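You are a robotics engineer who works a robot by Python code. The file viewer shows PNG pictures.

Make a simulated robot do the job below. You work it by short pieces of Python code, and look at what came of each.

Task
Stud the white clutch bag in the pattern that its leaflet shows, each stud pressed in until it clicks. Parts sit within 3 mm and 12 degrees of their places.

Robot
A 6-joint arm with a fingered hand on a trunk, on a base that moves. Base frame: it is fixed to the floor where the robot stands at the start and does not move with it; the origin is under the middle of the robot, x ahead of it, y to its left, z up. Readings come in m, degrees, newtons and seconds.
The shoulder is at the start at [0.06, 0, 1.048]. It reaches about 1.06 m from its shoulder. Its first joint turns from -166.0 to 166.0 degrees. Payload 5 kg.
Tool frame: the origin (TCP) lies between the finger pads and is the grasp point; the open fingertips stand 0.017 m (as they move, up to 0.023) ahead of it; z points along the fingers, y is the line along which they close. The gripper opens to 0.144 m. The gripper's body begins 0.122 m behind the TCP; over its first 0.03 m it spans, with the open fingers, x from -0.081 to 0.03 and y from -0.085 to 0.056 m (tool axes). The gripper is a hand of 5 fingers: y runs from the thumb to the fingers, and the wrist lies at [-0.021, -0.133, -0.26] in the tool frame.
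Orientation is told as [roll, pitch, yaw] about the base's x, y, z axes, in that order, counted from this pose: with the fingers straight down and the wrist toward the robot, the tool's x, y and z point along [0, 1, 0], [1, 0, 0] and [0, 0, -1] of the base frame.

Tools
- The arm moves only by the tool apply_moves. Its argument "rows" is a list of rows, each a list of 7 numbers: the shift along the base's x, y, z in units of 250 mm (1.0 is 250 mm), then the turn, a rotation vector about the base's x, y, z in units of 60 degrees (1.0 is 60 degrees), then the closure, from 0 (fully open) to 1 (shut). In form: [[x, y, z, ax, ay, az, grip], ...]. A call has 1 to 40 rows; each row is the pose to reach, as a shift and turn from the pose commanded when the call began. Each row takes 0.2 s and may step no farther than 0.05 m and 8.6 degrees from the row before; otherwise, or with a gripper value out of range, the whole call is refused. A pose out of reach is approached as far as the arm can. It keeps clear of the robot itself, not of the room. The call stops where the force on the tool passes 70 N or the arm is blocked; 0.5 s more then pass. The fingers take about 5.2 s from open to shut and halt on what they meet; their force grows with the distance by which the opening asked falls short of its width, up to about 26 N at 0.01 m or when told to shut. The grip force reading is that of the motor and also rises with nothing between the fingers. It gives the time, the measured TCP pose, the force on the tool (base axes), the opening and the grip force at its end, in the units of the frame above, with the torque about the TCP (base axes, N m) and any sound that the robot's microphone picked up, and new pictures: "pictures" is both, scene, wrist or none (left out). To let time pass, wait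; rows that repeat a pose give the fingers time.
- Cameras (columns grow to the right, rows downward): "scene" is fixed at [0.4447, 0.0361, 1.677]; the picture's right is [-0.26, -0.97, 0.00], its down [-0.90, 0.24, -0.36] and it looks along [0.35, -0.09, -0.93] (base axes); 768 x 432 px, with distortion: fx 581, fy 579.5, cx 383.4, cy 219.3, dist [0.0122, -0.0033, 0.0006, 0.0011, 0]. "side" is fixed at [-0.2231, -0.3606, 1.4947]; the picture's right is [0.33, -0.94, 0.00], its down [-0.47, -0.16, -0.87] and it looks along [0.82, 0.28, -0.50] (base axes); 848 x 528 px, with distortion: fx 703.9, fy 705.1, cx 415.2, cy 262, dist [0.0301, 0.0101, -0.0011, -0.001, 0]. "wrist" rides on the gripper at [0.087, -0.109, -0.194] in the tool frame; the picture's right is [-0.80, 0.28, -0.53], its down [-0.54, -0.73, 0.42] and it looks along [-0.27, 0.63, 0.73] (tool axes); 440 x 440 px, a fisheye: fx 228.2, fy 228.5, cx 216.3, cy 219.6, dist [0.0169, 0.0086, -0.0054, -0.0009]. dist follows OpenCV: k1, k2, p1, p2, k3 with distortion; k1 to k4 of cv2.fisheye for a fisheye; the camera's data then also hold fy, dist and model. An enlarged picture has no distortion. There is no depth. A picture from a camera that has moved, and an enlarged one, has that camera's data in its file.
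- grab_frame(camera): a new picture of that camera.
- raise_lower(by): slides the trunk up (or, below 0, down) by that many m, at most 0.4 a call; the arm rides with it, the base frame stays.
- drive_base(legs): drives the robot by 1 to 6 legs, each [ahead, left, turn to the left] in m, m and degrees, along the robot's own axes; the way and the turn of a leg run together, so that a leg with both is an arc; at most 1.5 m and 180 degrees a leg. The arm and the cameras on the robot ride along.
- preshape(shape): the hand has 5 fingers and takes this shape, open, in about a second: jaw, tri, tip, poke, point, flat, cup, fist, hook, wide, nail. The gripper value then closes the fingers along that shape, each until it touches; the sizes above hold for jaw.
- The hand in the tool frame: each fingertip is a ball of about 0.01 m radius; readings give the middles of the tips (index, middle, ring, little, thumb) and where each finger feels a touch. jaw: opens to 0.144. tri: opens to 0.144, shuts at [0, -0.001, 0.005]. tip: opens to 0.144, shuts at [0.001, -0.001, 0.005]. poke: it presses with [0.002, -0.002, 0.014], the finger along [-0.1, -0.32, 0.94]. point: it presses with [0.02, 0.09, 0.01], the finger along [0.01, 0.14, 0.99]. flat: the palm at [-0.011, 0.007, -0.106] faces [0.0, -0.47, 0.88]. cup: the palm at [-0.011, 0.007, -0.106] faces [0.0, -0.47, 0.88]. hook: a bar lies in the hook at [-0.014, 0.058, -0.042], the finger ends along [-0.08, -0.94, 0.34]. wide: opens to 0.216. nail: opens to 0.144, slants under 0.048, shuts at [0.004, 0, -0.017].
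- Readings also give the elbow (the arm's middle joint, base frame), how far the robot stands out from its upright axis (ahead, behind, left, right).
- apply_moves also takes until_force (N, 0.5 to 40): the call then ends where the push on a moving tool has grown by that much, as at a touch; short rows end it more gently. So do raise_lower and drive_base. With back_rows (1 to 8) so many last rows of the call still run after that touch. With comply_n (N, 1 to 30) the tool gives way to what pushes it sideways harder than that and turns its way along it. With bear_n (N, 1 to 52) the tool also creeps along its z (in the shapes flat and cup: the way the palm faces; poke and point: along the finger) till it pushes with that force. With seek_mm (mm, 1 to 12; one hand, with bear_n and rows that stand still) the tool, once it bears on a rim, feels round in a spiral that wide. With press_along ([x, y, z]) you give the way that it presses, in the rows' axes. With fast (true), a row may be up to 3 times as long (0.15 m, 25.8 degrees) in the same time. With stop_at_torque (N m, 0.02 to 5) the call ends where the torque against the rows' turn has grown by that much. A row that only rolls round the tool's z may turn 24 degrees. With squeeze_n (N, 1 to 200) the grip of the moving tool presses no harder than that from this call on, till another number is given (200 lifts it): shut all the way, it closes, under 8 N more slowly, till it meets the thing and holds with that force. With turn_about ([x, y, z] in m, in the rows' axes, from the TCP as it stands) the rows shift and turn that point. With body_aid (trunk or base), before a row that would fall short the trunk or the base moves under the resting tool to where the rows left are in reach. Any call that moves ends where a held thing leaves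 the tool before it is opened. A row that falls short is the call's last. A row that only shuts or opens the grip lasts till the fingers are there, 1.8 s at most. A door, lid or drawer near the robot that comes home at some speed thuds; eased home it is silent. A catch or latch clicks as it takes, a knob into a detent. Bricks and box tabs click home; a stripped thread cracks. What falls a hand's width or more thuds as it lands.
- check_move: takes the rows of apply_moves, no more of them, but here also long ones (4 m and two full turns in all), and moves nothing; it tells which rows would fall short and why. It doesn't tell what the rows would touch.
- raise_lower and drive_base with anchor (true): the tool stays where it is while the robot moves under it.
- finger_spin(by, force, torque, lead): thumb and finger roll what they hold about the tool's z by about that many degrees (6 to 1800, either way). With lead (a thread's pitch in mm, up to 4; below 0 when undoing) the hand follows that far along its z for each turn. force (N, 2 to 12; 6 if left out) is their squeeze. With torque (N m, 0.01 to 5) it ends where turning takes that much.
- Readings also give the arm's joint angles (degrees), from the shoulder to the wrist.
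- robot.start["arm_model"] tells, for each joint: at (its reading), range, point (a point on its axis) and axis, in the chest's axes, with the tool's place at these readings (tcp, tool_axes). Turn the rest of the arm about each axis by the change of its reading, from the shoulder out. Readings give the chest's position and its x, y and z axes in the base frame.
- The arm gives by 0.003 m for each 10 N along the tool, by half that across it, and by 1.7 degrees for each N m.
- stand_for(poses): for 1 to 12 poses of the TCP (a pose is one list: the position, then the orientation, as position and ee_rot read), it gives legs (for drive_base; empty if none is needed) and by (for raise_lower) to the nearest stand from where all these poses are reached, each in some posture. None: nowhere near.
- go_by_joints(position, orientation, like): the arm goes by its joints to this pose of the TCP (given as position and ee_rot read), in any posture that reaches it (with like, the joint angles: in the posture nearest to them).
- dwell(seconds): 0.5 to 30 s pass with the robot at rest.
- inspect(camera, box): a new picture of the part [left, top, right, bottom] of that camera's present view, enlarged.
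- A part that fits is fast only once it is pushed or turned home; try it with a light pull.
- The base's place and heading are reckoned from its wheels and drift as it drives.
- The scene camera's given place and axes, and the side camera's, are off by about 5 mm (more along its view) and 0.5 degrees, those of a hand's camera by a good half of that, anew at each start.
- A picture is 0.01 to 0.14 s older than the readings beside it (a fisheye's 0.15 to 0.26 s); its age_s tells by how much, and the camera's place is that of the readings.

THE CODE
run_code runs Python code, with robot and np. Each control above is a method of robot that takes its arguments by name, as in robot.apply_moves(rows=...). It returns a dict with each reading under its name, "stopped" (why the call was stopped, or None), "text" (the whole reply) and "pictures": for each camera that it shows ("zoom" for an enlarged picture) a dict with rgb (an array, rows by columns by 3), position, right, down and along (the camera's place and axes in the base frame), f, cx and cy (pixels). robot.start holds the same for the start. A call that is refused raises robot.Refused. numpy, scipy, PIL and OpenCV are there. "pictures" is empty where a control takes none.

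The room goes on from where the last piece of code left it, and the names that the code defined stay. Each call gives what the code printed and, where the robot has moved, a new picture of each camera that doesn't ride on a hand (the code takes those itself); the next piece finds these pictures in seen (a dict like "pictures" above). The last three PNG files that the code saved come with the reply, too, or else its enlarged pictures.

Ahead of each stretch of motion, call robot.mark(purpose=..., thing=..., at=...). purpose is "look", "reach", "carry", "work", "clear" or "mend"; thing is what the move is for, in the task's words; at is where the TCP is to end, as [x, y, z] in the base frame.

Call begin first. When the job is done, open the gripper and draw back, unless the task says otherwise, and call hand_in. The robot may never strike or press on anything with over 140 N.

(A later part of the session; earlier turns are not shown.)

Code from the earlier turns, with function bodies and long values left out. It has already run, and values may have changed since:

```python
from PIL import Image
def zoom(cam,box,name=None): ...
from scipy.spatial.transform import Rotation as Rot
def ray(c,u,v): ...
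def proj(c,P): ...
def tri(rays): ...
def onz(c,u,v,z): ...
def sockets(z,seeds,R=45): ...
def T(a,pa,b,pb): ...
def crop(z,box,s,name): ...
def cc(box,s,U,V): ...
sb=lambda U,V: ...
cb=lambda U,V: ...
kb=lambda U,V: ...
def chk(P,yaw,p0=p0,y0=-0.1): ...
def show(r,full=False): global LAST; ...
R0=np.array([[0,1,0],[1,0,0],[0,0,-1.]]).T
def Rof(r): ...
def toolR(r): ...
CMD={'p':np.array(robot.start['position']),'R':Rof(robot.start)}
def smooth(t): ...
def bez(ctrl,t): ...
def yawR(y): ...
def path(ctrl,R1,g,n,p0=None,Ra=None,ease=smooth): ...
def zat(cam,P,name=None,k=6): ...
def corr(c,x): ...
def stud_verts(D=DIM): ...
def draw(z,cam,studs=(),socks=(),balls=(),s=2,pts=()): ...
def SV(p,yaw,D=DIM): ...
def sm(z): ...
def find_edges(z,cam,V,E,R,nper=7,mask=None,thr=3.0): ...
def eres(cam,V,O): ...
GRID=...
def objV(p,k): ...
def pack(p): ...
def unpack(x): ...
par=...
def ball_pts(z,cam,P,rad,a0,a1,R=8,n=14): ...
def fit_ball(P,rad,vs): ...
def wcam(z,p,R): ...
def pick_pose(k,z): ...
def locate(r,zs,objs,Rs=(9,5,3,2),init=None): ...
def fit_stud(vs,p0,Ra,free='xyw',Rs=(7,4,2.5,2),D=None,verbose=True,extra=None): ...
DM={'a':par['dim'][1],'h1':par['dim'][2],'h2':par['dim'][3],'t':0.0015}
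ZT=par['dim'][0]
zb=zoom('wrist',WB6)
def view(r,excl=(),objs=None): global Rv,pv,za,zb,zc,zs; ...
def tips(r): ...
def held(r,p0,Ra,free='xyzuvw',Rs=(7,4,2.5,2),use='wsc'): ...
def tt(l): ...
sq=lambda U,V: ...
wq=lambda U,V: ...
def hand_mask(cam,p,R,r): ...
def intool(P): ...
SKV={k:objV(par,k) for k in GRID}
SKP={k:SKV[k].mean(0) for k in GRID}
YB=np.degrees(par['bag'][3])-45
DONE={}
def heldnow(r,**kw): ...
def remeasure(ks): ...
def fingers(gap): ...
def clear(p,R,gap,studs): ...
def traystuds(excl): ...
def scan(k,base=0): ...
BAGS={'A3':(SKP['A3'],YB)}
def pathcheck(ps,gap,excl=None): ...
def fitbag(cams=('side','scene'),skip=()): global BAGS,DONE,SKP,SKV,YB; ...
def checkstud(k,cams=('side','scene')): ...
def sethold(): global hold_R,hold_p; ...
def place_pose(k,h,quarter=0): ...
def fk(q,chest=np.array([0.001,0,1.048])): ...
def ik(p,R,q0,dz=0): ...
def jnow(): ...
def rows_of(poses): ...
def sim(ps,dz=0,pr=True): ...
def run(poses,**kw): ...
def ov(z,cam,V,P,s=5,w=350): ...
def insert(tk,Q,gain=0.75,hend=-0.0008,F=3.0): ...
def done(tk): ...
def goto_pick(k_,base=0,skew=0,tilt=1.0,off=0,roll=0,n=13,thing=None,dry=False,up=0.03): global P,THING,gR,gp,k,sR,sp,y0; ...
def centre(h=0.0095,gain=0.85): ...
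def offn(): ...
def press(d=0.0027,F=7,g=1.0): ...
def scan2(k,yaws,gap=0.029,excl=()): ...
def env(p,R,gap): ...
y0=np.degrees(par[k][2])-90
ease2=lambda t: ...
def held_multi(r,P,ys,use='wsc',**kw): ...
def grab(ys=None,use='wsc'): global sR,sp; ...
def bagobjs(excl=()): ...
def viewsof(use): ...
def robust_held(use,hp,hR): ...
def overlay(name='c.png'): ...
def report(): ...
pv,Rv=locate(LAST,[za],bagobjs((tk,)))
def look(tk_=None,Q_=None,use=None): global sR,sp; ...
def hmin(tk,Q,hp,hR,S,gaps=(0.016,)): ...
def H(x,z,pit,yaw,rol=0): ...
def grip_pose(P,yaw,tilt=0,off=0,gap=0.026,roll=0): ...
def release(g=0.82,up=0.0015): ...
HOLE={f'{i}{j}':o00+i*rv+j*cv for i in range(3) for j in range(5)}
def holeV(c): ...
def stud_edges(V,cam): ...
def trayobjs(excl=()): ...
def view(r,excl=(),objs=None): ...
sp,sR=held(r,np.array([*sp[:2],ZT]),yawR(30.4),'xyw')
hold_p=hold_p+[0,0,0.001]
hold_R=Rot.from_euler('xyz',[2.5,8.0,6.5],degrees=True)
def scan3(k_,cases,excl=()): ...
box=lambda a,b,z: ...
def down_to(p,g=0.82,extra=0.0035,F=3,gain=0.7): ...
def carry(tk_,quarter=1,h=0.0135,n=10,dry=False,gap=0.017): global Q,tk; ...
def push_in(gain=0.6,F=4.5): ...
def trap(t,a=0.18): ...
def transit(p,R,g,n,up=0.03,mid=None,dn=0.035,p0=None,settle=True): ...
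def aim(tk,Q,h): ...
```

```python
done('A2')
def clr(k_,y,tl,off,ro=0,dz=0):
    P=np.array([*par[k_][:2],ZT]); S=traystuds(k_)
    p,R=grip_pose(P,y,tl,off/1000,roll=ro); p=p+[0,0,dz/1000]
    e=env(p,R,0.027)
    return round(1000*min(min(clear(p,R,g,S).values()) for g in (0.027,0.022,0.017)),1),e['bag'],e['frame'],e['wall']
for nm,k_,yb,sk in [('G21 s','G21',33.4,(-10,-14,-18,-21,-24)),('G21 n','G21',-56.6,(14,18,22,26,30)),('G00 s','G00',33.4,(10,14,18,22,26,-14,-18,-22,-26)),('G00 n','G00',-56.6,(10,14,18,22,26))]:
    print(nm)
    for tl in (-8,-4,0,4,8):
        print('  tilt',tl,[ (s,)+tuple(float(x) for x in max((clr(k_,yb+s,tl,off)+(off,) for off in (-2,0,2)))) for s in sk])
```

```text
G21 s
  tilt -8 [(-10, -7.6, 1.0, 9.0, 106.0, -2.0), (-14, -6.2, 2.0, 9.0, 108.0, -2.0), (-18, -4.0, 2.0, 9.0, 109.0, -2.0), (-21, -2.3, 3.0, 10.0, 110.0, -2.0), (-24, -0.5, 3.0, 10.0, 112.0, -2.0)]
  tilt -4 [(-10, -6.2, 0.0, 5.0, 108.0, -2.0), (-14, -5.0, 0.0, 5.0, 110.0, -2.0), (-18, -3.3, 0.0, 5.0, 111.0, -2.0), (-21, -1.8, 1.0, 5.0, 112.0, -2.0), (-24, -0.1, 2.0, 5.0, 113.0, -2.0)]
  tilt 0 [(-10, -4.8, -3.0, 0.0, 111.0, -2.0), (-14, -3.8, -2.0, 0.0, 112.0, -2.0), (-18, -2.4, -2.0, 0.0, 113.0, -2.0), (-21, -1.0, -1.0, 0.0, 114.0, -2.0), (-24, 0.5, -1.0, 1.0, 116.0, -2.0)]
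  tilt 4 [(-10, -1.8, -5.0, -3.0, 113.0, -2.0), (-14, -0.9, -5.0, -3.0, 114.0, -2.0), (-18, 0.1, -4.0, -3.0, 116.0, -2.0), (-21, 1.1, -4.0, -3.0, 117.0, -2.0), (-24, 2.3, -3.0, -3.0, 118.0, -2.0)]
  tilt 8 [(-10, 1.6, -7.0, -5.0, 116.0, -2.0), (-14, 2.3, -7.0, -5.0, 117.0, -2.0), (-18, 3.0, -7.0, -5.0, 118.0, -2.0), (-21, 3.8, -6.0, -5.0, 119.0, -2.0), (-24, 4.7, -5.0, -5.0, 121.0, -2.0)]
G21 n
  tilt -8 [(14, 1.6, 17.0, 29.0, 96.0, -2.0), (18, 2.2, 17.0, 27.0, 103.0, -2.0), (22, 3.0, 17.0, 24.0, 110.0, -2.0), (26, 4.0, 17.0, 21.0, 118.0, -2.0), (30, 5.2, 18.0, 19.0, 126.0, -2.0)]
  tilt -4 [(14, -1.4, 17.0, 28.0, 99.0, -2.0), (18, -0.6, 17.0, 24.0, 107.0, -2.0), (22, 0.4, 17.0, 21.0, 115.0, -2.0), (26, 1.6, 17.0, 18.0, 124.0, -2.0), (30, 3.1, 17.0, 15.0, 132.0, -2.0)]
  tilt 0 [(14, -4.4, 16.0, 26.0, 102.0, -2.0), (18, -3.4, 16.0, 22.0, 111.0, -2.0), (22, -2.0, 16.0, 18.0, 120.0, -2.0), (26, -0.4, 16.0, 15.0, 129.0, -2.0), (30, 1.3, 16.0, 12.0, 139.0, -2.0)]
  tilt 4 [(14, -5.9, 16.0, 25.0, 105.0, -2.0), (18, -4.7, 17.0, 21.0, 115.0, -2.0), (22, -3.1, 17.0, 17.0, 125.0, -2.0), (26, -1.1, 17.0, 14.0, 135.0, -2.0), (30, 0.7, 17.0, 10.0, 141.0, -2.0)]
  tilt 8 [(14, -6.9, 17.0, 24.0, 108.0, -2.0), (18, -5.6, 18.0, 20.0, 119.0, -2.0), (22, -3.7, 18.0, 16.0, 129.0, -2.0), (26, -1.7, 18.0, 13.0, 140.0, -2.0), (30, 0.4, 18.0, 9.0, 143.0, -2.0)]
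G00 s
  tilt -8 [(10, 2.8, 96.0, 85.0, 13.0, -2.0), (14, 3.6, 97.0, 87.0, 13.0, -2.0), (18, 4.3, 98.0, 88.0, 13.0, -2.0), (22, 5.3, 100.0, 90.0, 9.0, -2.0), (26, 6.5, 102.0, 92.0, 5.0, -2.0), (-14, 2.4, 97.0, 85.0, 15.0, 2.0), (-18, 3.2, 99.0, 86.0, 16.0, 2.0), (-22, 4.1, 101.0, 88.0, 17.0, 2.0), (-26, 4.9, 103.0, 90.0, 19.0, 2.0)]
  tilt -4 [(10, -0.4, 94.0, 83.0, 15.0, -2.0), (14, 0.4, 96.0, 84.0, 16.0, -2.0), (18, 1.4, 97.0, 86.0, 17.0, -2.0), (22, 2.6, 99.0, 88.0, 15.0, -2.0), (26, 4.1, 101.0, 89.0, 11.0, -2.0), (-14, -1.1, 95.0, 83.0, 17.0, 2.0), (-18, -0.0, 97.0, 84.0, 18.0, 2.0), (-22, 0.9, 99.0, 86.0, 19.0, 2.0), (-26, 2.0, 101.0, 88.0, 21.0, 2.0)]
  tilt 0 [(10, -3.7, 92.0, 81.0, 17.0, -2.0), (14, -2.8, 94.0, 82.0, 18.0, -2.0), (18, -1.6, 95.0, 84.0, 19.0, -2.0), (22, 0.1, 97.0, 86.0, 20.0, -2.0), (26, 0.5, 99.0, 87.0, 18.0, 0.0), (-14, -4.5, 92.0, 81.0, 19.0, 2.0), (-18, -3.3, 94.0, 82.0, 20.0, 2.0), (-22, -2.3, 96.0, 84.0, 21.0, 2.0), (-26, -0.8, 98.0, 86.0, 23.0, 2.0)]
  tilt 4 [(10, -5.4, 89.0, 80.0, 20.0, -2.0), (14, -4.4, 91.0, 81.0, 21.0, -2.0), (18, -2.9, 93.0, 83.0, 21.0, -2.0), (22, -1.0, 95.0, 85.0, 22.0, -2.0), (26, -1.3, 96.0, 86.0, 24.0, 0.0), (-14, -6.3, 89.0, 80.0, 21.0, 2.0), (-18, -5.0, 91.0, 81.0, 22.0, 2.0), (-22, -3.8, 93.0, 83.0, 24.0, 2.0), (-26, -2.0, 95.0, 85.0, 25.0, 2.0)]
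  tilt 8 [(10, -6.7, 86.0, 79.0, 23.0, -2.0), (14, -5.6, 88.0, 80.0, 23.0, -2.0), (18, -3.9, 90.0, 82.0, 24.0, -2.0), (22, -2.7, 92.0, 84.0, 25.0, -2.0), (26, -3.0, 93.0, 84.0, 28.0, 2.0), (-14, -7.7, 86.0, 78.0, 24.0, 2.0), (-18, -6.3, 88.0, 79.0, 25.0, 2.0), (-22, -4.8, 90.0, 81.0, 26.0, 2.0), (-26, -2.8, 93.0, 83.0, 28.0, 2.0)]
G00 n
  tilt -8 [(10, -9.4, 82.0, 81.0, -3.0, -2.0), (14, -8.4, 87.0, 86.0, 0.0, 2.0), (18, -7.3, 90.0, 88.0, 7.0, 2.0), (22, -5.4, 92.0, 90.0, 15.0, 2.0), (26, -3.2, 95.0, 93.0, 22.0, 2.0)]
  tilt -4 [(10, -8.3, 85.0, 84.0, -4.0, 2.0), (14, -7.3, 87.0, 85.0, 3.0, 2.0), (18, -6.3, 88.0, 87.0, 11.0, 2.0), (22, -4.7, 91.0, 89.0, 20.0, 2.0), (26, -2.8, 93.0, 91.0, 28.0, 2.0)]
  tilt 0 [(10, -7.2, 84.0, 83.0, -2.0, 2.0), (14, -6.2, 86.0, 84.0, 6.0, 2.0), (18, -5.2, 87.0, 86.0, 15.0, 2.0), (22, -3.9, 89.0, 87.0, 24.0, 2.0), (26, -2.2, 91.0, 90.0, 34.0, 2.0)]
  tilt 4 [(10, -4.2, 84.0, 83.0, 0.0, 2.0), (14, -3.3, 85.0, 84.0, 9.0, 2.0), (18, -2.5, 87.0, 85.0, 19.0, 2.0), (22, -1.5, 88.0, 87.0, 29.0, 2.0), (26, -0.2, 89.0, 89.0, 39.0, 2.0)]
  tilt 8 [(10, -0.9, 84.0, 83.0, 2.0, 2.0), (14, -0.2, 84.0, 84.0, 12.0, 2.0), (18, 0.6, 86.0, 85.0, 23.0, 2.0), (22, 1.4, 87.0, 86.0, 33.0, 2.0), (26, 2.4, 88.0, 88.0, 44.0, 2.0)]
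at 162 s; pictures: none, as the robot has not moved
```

```python
print(DM)
def nailh(k_,y,tl,off,tol=-0.7):
    P=np.array([*par[k_][:2],ZT]); S=traystuds(k_)
    p,R=grip_pose(P,y,tl,off/1000); Rt=R.as_matrix()@R0
    for dz in np.arange(-1,6,0.25):
        q=p+[0,0,dz/1000]
        F=fingers(0.027); W=q+(Rt@F[:,:3].T).T
        if (W[:,2]-F[:,3]).min()<ZT-0.0005: continue
        e=env(q,R,0.027)
        if 1000*min(min(clear(q,R,g,S).values()) for g in (0.027,0.017))>tol and min(e['bag'],e['frame'])>=-1: break
    return float(round(1000*((q+Rt@[0.003,-0.0118,-0.0084])[2]-ZT),1)),float(round(1000*((q+Rt@[0.003,0.0087,-0.009])[2]-ZT),1)),float(dz)
for nm,k_,yb,sk in [('G21 s','G21',33.4,(-10,-14,-18,-21)),('G21 n','G21',-56.6,(10,14,18,22)),('G00 s','G00',33.4,(6,10,14,18,22))]:
    print(nm)
    for tl in (-6,-4,-2,0,2):
        print('  tilt',tl,[(s,)+nailh(k_,yb+s,tl,-2) for s in sk])
for tk_,y in [('C3',0),('C0',0),('C3',90),('C0',90)]:
    p,R=grip_pose(SKP[tk_],y,-4); q,e=ik(p,R,np.array([10,30,90,10,45,-y-30.])); print(tk_,y,q.round(),round(e,4))
print([j['range'] for j in robot.start['arm_model']['joints']] if 'joints' in robot.start['arm_model'] else robot.start['arm_model'])
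```

```text
{'a': np.float64(0.020098828511322685), 'h1': np.float64(0.007609896354488607), 'h2': np.float64(0.014776216017850218), 't': 0.0015}
G21 s
  tilt -6 [(-10, 10.1, 8.6, 5.75), (-14, 10.1, 8.6, 5.75), (-18, 8.9, 7.3, 4.5), (-21, 7.1, 5.6, 2.75)]
  tilt -4 [(-10, 9.2, 8.4, 5.75), (-14, 8.7, 7.9, 5.25), (-18, 7.5, 6.6, 4.0), (-21, 5.7, 4.9, 2.25)]
  tilt -2 [(-10, 8.0, 7.9, 5.5), (-14, 7.0, 6.9, 4.5), (-18, 5.8, 5.7, 3.25), (-21, 4.0, 3.9, 1.5)]
  tilt 0 [(-10, 7.3, 8.0, 5.75), (-14, 7.3, 8.0, 5.75), (-18, 4.8, 5.4, 3.25), (-21, 2.3, 3.0, 0.75)]
  tilt 2 [(-10, 7.2, 8.5, 5.75), (-14, 7.2, 8.5, 5.75), (-18, 7.2, 8.5, 5.75), (-21, 7.2, 8.5, 5.75)]
G21 n
  tilt -6 [(10, 5.6, 4.1, 1.25), (14, 5.6, 4.1, 1.25), (18, 5.6, 4.1, 1.25), (22, 5.6, 4.1, 1.25)]
  tilt -4 [(10, 5.2, 4.4, 1.75), (14, 4.5, 3.6, 1.0), (18, 4.5, 3.6, 1.0), (22, 4.5, 3.6, 1.0)]
  tilt -2 [(10, 6.3, 6.2, 3.75), (14, 5.3, 5.2, 2.75), (18, 4.3, 4.2, 1.75), (22, 3.0, 2.9, 0.5)]
  tilt 0 [(10, 7.1, 7.7, 5.5), (14, 6.1, 6.7, 4.5), (18, 4.8, 5.4, 3.25), (22, 3.6, 4.2, 2.0)]
  tilt 2 [(10, 7.2, 8.5, 5.75), (14, 6.9, 8.2, 5.5), (18, 5.7, 7.0, 4.25), (22, 4.4, 5.7, 3.0)]
G00 s
  tilt -6 [(6, 5.6, 4.1, 1.25), (10, 5.6, 4.1, 1.25), (14, 5.6, 4.1, 1.25), (18, 5.6, 4.1, 1.25), (22, 5.6, 4.1, 1.25)]
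  tilt -4 [(6, 4.5, 3.6, 1.0), (10, 4.5, 3.6, 1.0), (14, 4.5, 3.6, 1.0), (18, 4.5, 3.6, 1.0), (22, 4.5, 3.6, 1.0)]
  tilt -2 [(6, 5.3, 5.2, 2.75), (10, 4.3, 4.2, 1.75), (14, 3.3, 3.2, 0.75), (18, 3.0, 2.9, 0.5), (22, 3.0, 2.9, 0.5)]
  tilt 0 [(6, 6.3, 7.0, 4.75), (10, 5.3, 6.0, 3.75), (14, 4.1, 4.7, 2.5), (18, 2.8, 3.4, 1.25), (22, 1.8, 2.4, 0.25)]
  tilt 2 [(6, 7.2, 8.5, 5.75), (10, 6.2, 7.5, 4.75), (14, 5.2, 6.5, 3.75), (18, 3.7, 5.0, 2.25), (22, 1.4, 2.7, 0.0)]
C3 0 [ 23.   8. 120.  25.  28. -56.] 0.0
C0 0 [ 11.  20. 104.   7.  28. -29.] 0.0
C3 90 [  26.   32.   86.    2.   95. -155.] 0.0
C0 90 [  16.   45.   65.    2.   98. -144.] 0.0
{'at': [-1.05, -12.67, 0.0, 119.95, -11.81, 41.49, -9.0], 'range': [[-164.0, 164.0], [-84.0, 118.0], [0.0, 0.0], [2.0, 147.0], [-164.0, 164.0], [-164.0, 164.0], [-172.0, 172.0]], 'point': [[0.0596, -0.0004, -0.1714], [0.0595, -0.0005, 0.0003], [0.0362, -0.0009, 0.1038], [0.0199, -0.0013, 0.354], [0.1569, 0.0012, 0.3524], [0.4233, 0.0061, 0.2696], [0.4654, 0.0062, 0.2137]], 'axis': [[0.0005, 0.0004, -1.0], [-0.0184, 0.9998, 0.0004], [0.0, 0.0, 0.0], [-0.0184, 0.9998, 0.0004], [0.9548, 0.0177, -0.2966], [0.4094, 0.8554, -0.3173], [0.6022, 0.0004, -0.7983]], 'slides': [False, False, False, False, False, False, False], 'tcp': [0.5567, 0.0275, 0.0095], 'tool_axes': [[0.0001, 1.0, 0.0005], [1.0, -0.0001, 0.0005], [0.0005, 0.0005, -1.0]]}
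at 162 s; pictures: none, as the robot has not moved
```

```python
r=release(up=0.003)
r=goto_pick('G21',base=-90,skew=16,tilt=-3.5,off=-0.0015,n=12,thing='gold stud',up=0.035)
```

```text
time_s: 164.6 | position: [0.6474, -0.1734, 0.8046] | ee_rot: [-0.2, -1.6, -12.0] | force: [-0.1, -1.0, -0.7] | ft_torque: [-0.01, -0.03, -0.01] | finger_gap: 0.0254 | grasp_force: 0.2 | fingertips: [[0.004, 0.0219, -0.0173], [-0.0114, -0.0047, -0.0703], [-0.0347, -0.0105, -0.0812], [-0.0506, -0.011, -0.0894], [0.0026, -0.0229, -0.0191]] | joints allow a turn about the tool's z of: [0.0, 0.0]
grip clearance {'R20': -1.4}
clear [3, 8, 17, 29, 37, 40, 44, 38, 26, 12, 5, 3, 3] step 0.046
[ -4.  12.  86. -49.  17. -31.   0. 374.] [ 20.  35. 114.  16.  48.  58.   0. 448.]
time_s: 167.3 | position: [0.7688, -0.0174, 0.7717] | ee_rot: [-0.3, 3.4, -40.8] | force: [-1.2, -0.2, 0.7] | ft_torque: [-0.01, 0.0, 0.0] | finger_gap: 0.0252 | grasp_force: 0.1 | fingertips: [[0.0022, 0.0234, -0.0156], [-0.0116, -0.006, -0.0685], [-0.0347, -0.01, -0.0789], [-0.0508, -0.0119, -0.0876], [0.0028, -0.0243, -0.0185]] | joints allow a turn about the tool's z of: [70.0, -30.0]
seen TCP [ 0.7685 -0.0168  0.7724] [ -0.26   3.44 -40.82] n 336 med 0.09 | minus cmd [ 1.43  0.66 -1.23] minus read [-0.3   0.63  0.69]
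stud [ 0.7704 -0.0136  0.7745] [  0.    0.  -56.6] n [85, 66, 4] med 0.13 inl 150
 in tool [ 3.59 -0.79 -2.07] [  1.2  -3.2 -15.8]
want-seen [-0.9 -0.4 -3.8]
at 167 s; pictures: scene, side, a.png, b.png
```

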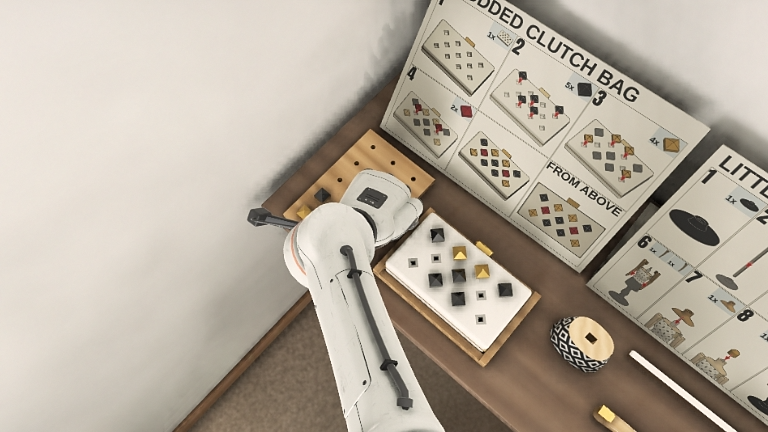

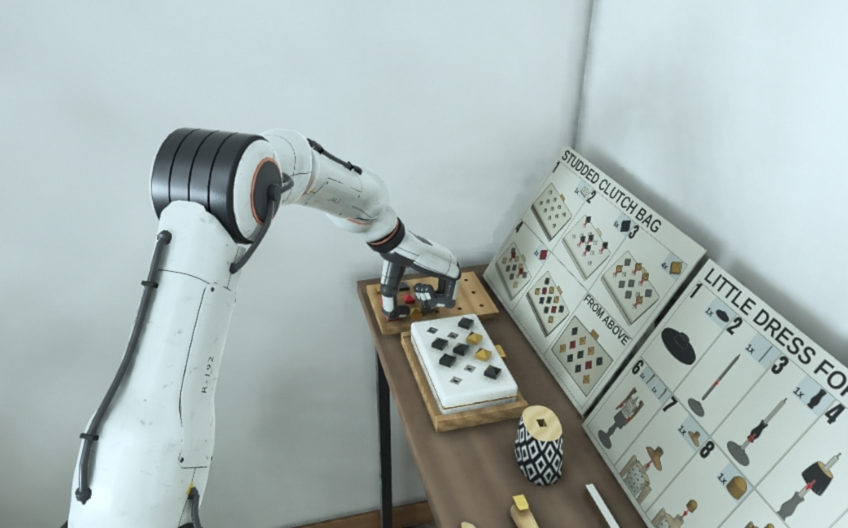

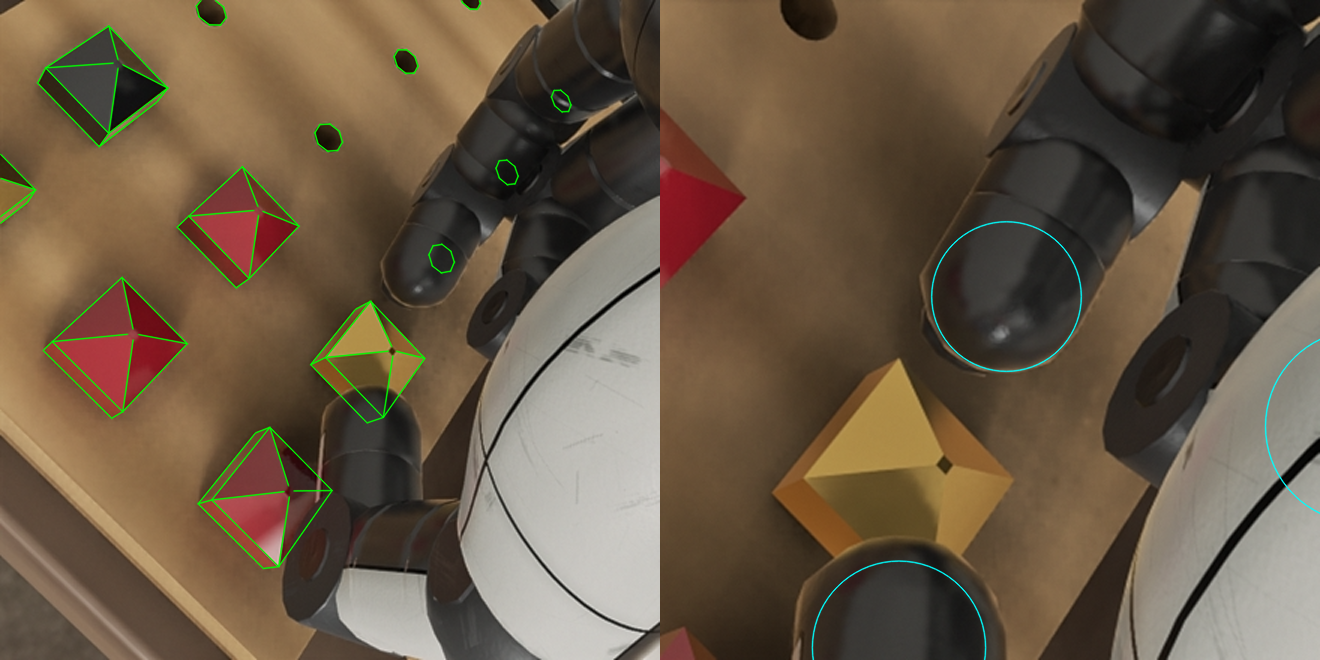

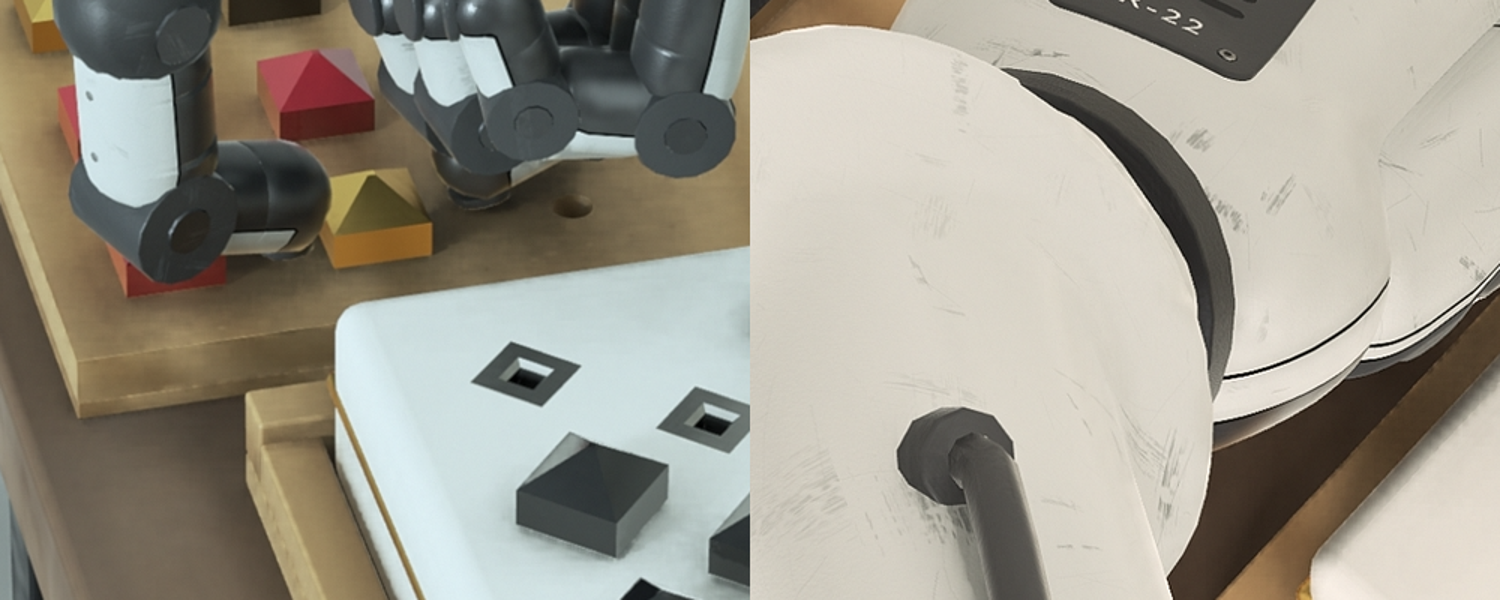

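```python
fitbag(); checkstud('A2')
r=grab(ys=(y0,y0+4,y0+8,y0+12,y0+16),use='ws')
V=sR.apply(stud_verts(DM))+sp
Image.fromarray(np.hstack([ov(zs,corr(zs,par['side']),V,sp,s=4,w=280),ov(zb,wcam(zb,pv,Rv),V,sp,s=2.4,w=280)])).save('c.png')
print('off hole',((sp-HOLE['21'])*1000).round(1))
for t_,q_ in [('C3',0),('C3',1),('C0',0),('C0',1)]: print(t_,q_,hmin(t_,q_,hold_p,hold_R,BAGS),hmin(t_,q_,hold_p,hold_R,BAGS,gaps=(0.026,)))
```

```text
bag moved [ 0.12 -0.1 ] 0.05 n 348 med 0.13
A2 off mm [0.01 0.01 0.46] [-0.2  0.1  0.4] 194
time_s: 168.6 | position: [0.7692, -0.017, 0.7708] | ee_rot: [-0.3, 3.4, -40.8] | force: [-0.1, -0.2, 0.5] | ft_torque: [-0.02, -0.03, -0.01] | finger_gap: 0.0252 | grasp_force: 0.0 | fingertips: [[0.0022, 0.0234, -0.0156], [-0.0116, -0.006, -0.0685], [-0.0347, -0.01, -0.0789], [-0.0508, -0.0119, -0.0876], [0.0028, -0.0243, -0.0185]] | touch: [[0.0085, 0.0168, -0.0054], -, -, -, -] | joints allow a turn about the tool's z of: [70.0, -20.0] | stopped in row 4: the force on the tool changed by as much as was asked; the commanded pose now lies on the row's line, as far along as the tool got
time_s: 170.2 | position: [0.7677, -0.0185, 0.7691] | ee_rot: [-0.2, 3.2, -40.8] | force: [-0.1, -0.3, 2.5] | ft_torque: [-0.01, -0.01, -0.03] | finger_gap: 0.0159 | grasp_force: 5.1 | fingertips: [[0.0042, 0.0165, -0.0166], [-0.0117, -0.0053, -0.0805], [-0.0345, -0.0091, -0.0891], [-0.0522, -0.0096, -0.0963], [0.0022, -0.0199, -0.0195]] | touch: [[0.0044, 0.0088, -0.0151], -, -, -, [-0.0002, -0.0108, -0.01]] | joints allow a turn about the tool's z of: [70.0, -20.0]
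seen TCP [ 0.7674 -0.0172  0.7689] [ -0.5    3.53 -40.88] n 258 med 0.16 | minus cmd [-0.29  1.34 -0.19] minus read [-0.29  1.34 -0.19]
stud [ 0.7708 -0.0135  0.7747] [ -0.2   0.1 -45.5] n [70, 51] med 0.18 inl 117
 in tool [ 4.91 -0.2  -5.87] [ 0.6 -3.4 -4.6]
off hole [0.4 0.  0.2]
C3 0 0.0 0.0
C3 1 0.0 0.0
C0 0 0.0 0.0
C0 1 0.0 0.0
at 170 s; pictures: scene, side, a.png, b.png, c.png
```

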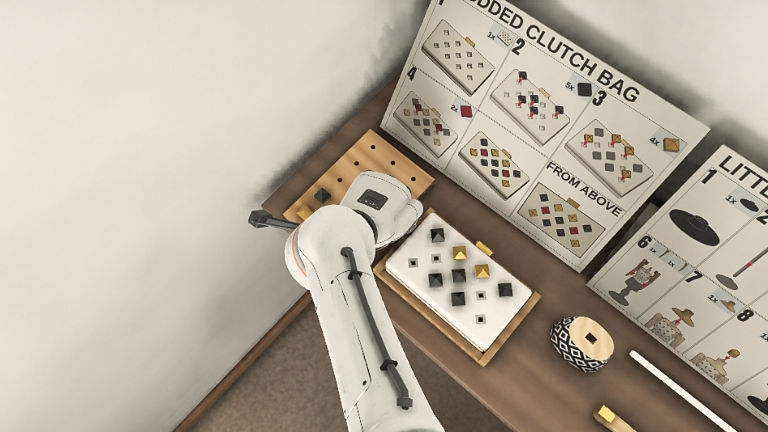

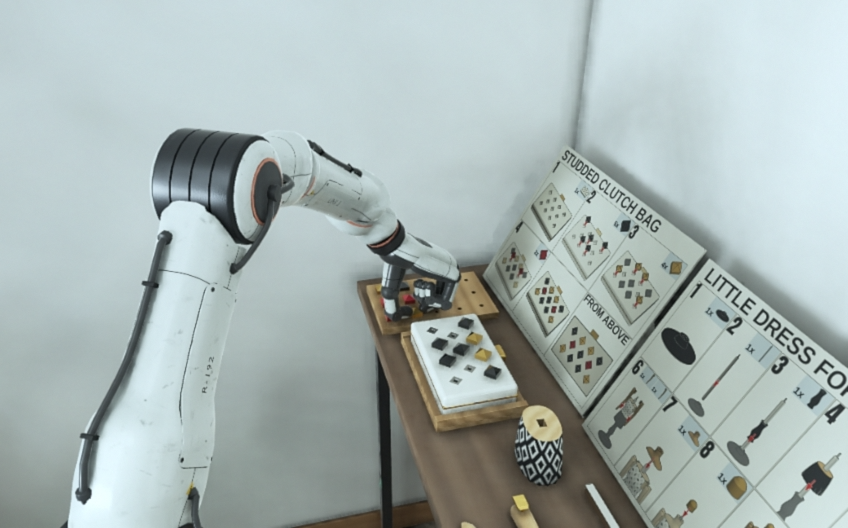

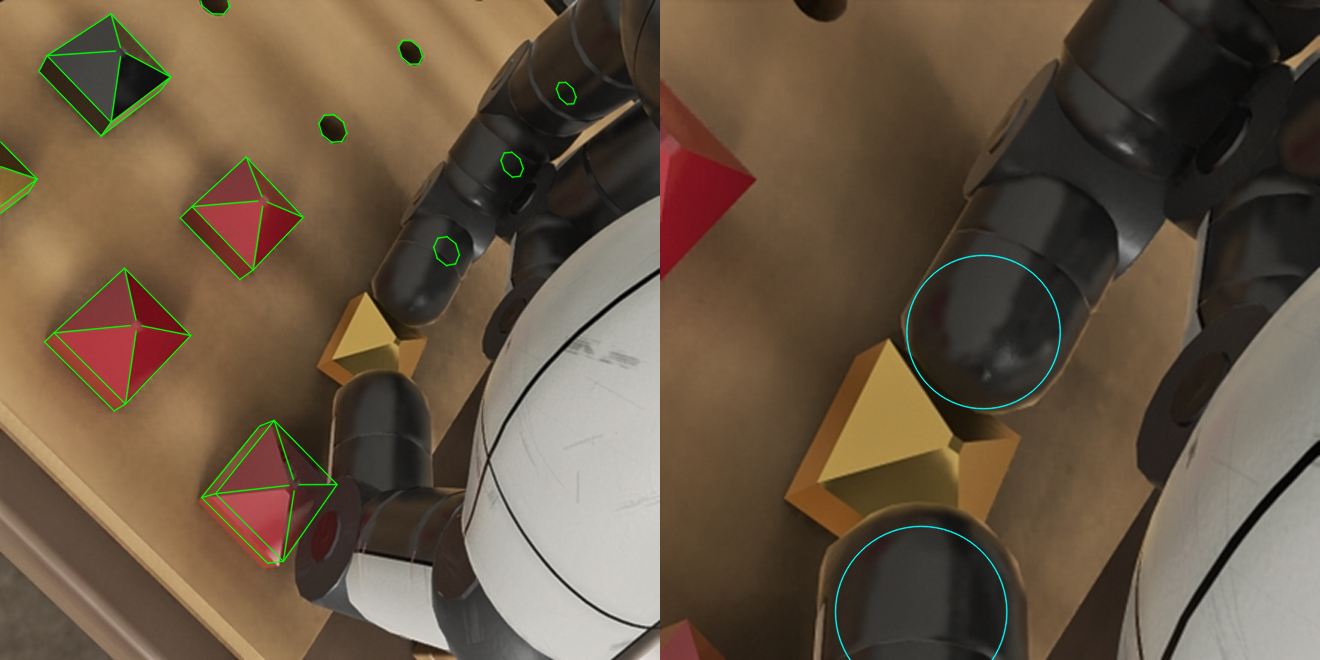

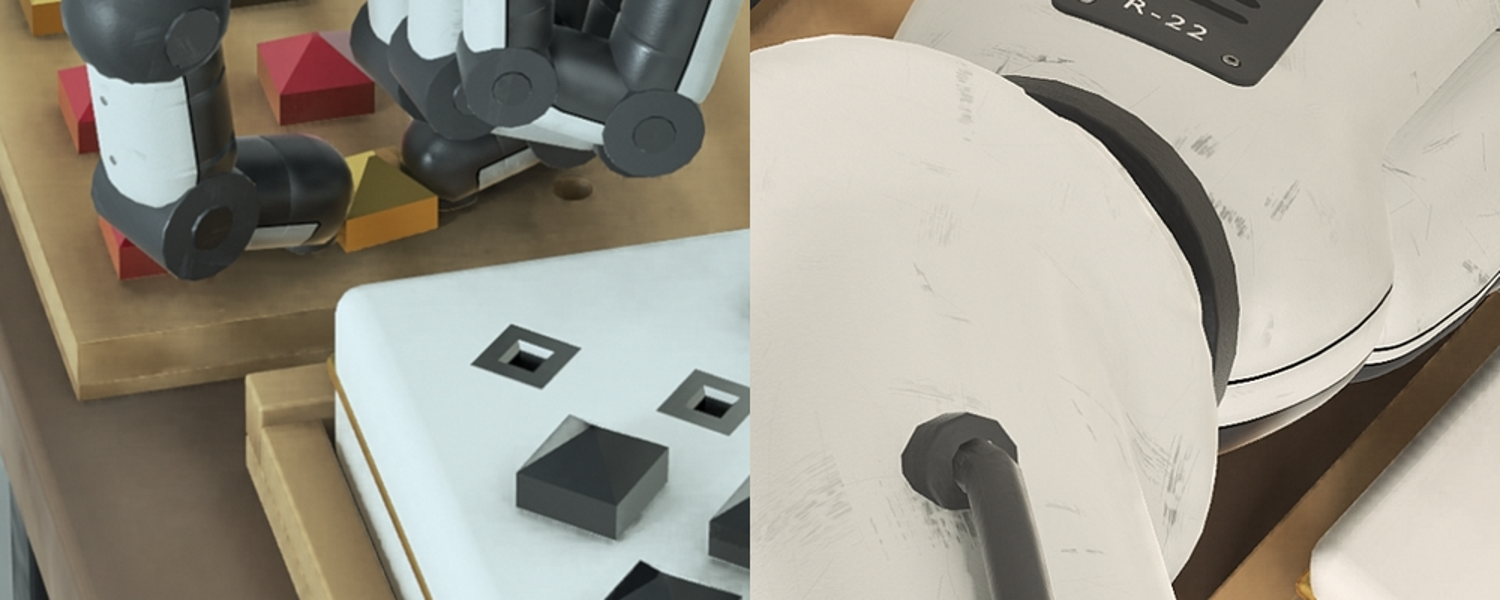

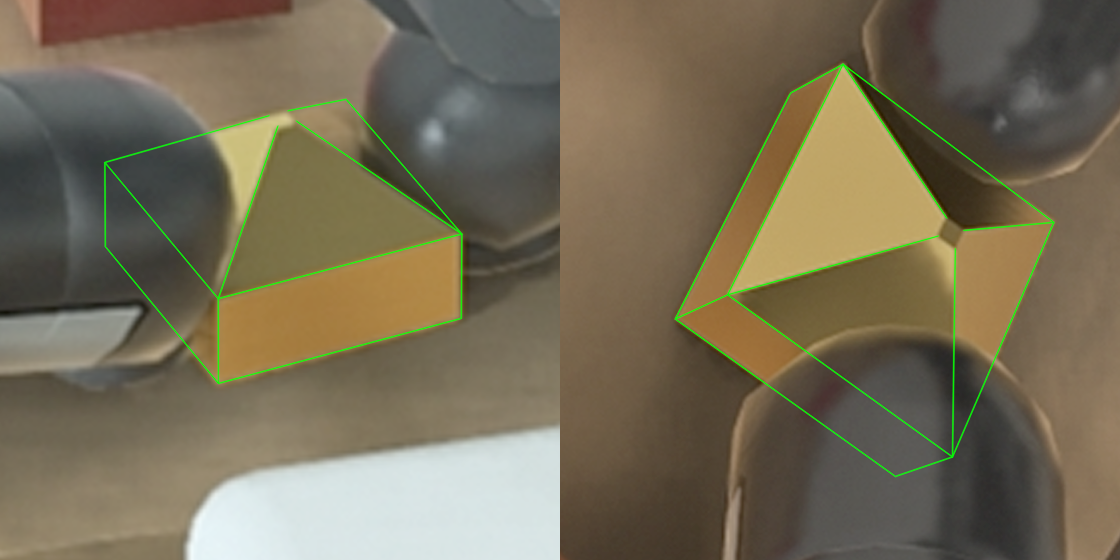

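```python
r=carry('C0',0,n=9)
```

```text
clear [2, 5, 9, 17, 33, 45, 50, 50, 39, 25, 17, 14, 14, 14] step 0.03
14 [ -4.  17.  86. -50.  27. -12.   0. 410.] [  9.  35. 105.  -4.  48.  58.   0. 454.]
shank over set studs []
time_s: 173.2 | position: [0.6869, -0.0785, 0.8169] | ee_rot: [-0.3, 3.2, -7.1] | force: [0.1, 0.9, 0.3] | ft_torque: [0.04, 0.0, 0.01] | finger_gap: 0.0145 | grasp_force: 5.1 | fingertips: [[0.0045, 0.0158, -0.0167], [-0.0113, -0.0045, -0.0806], [-0.0361, -0.0068, -0.0907], [-0.0519, -0.0088, -0.0991], [0.003, -0.0202, -0.0183]] | touch: [[0.0019, 0.0087, -0.011], -, -, -, [-0.0006, -0.0117, -0.0081]] | joints allow a turn about the tool's z of: [0.0, 0.0]
seen TCP [ 0.6884 -0.08    0.8138] [ 0.26  3.14 -6.63] n 101 med 0.24 | minus cmd [ 1.66 -1.37 -5.56] minus read [ 1.46 -1.52 -3.1 ]
stud [ 0.6894 -0.0756  0.8179] [-0.5 -4.9 -9.8] n [68, 19] med 0.13 inl 82
 in tool [ 4.57  0.3  -4.12] [-0.6 -8.  -3.1]
OFF [ 2.36 -2.67  7.51] shank tip [ 2.94 -2.82  0.54] [-0.5 -4.9  1.8]
at 173 s; pictures: scene, side, a.png, b.png, c.png
```

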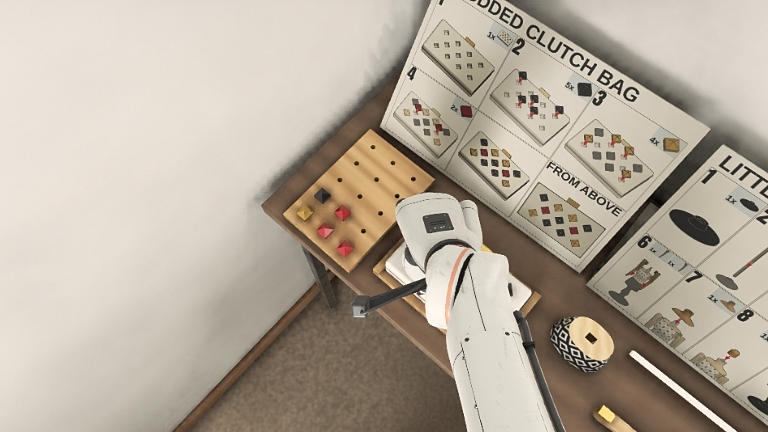

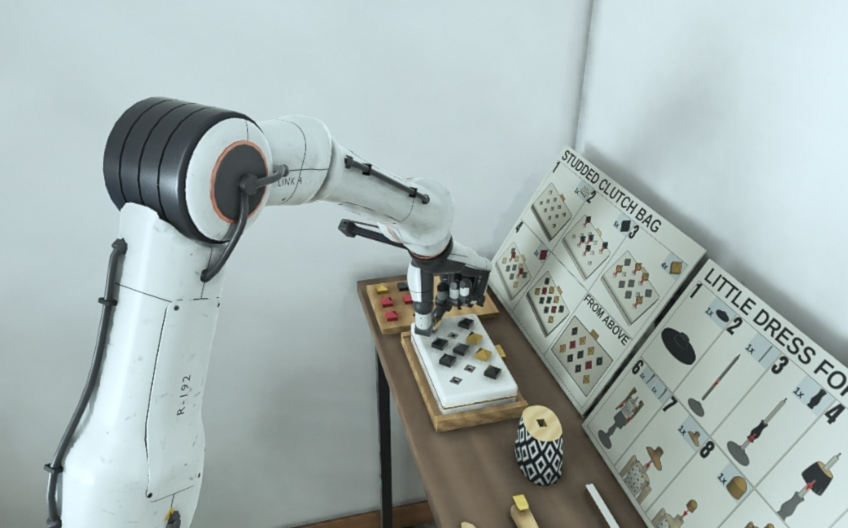

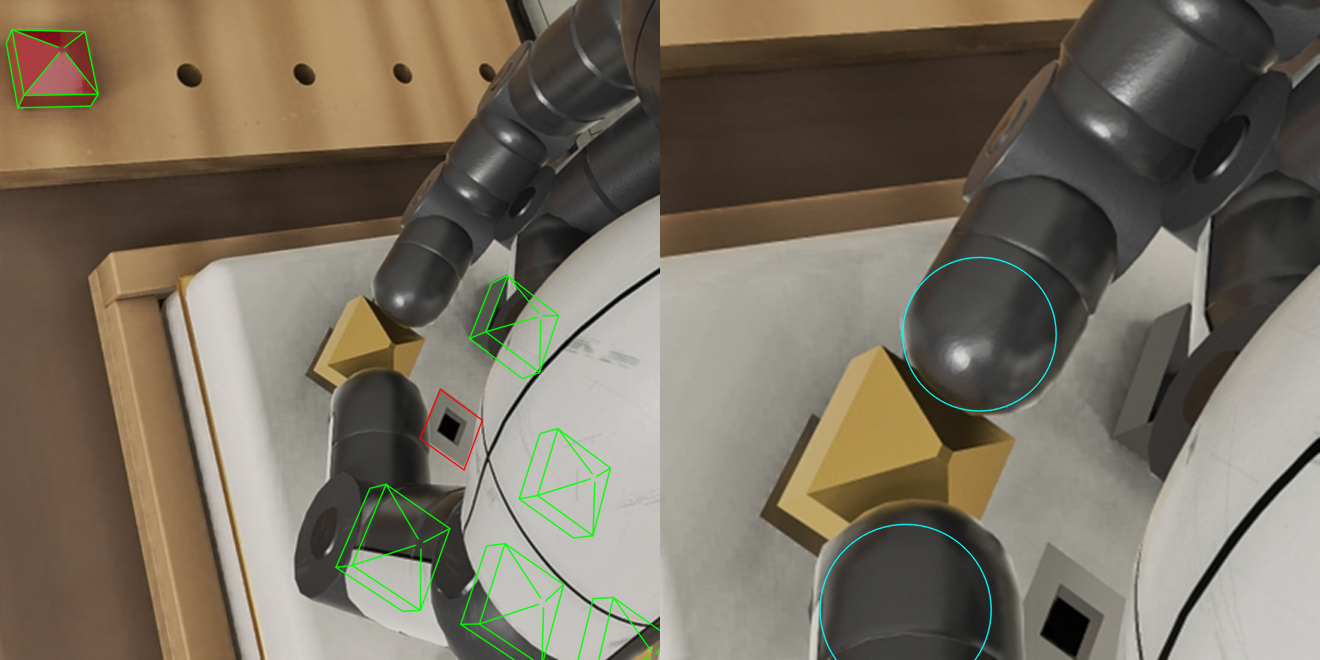

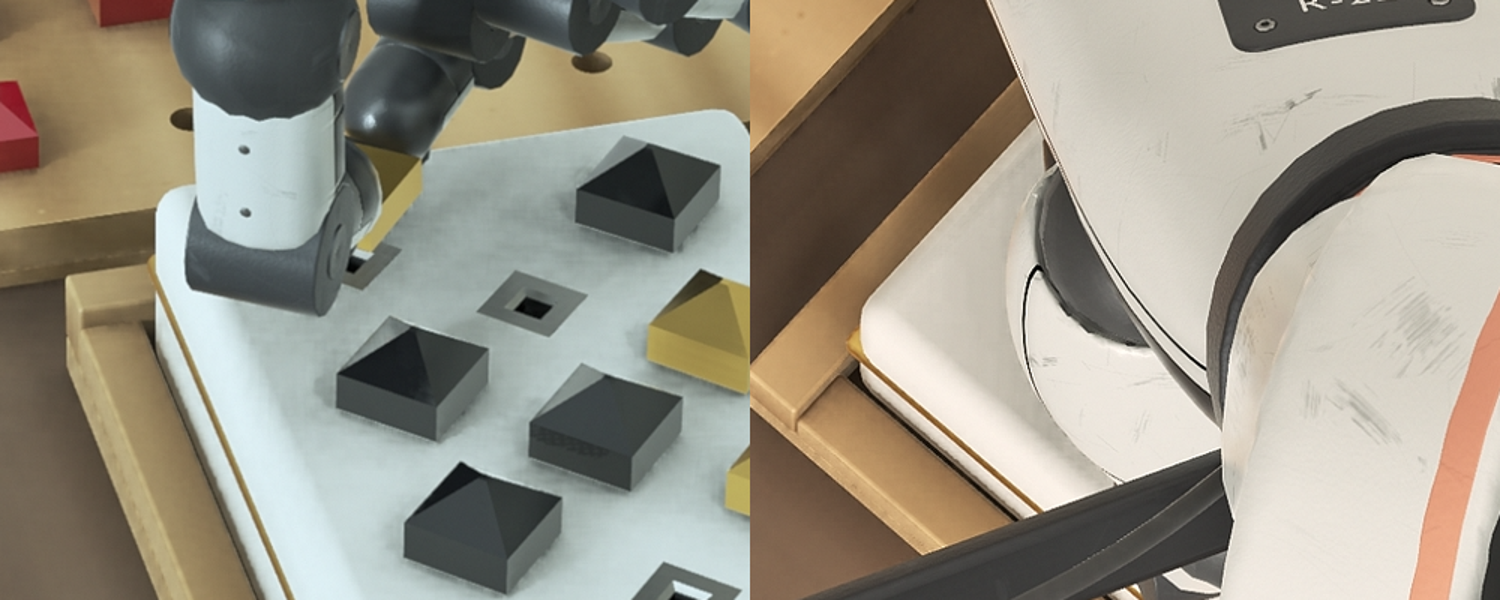

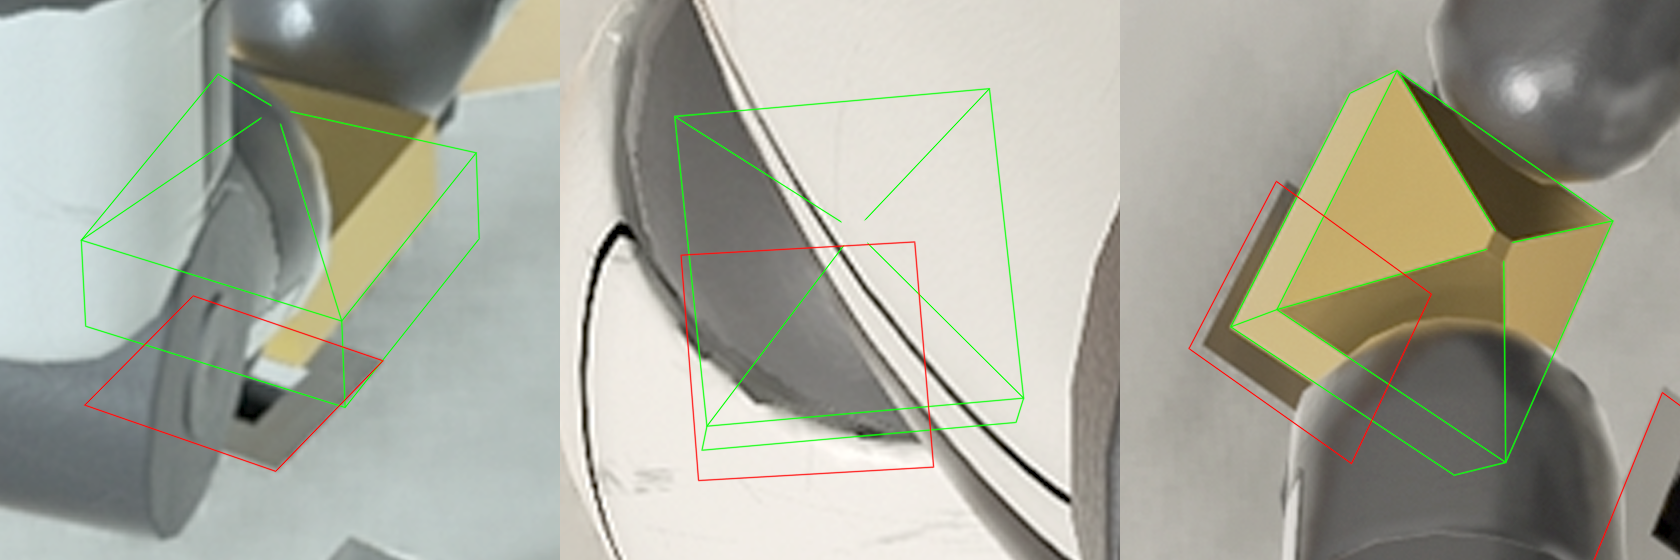

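```python
remeasure(['R20','R10','R11'])
def bagobjs(excl=()): return [DONE.get(k_,SKV[k_]) for k_ in GRID if k_ not in excl]+trayobjs()
hold_p=np.array([0.0048,0,-0.005])
look()
```

```text
R20 [-0.3  1.3] 32.8 182
R10 [0. 0.] 33.4 179
R11 [0. 0.] 33.5 150
seen TCP [ 0.687  -0.0784  0.8162] [-0.07  3.54 -6.84] n 102 med 0.12 | minus cmd [ 0.33  0.27 -3.16] minus read [ 0.12  0.11 -0.69]
stud [ 0.6873 -0.0732  0.8219] [ -0.9  -4.  -10. ] n [72, 29] med 0.16 inl 96
 in tool [ 5.21 -0.71 -5.64] [-0.7 -7.5 -3.2]
OFF [ 0.24 -0.26 11.47] shank tip [ 0.7  -0.46  4.48] [-0.9 -4.   1.5]
at 173 s; pictures: a.png, b.png, c.png
```

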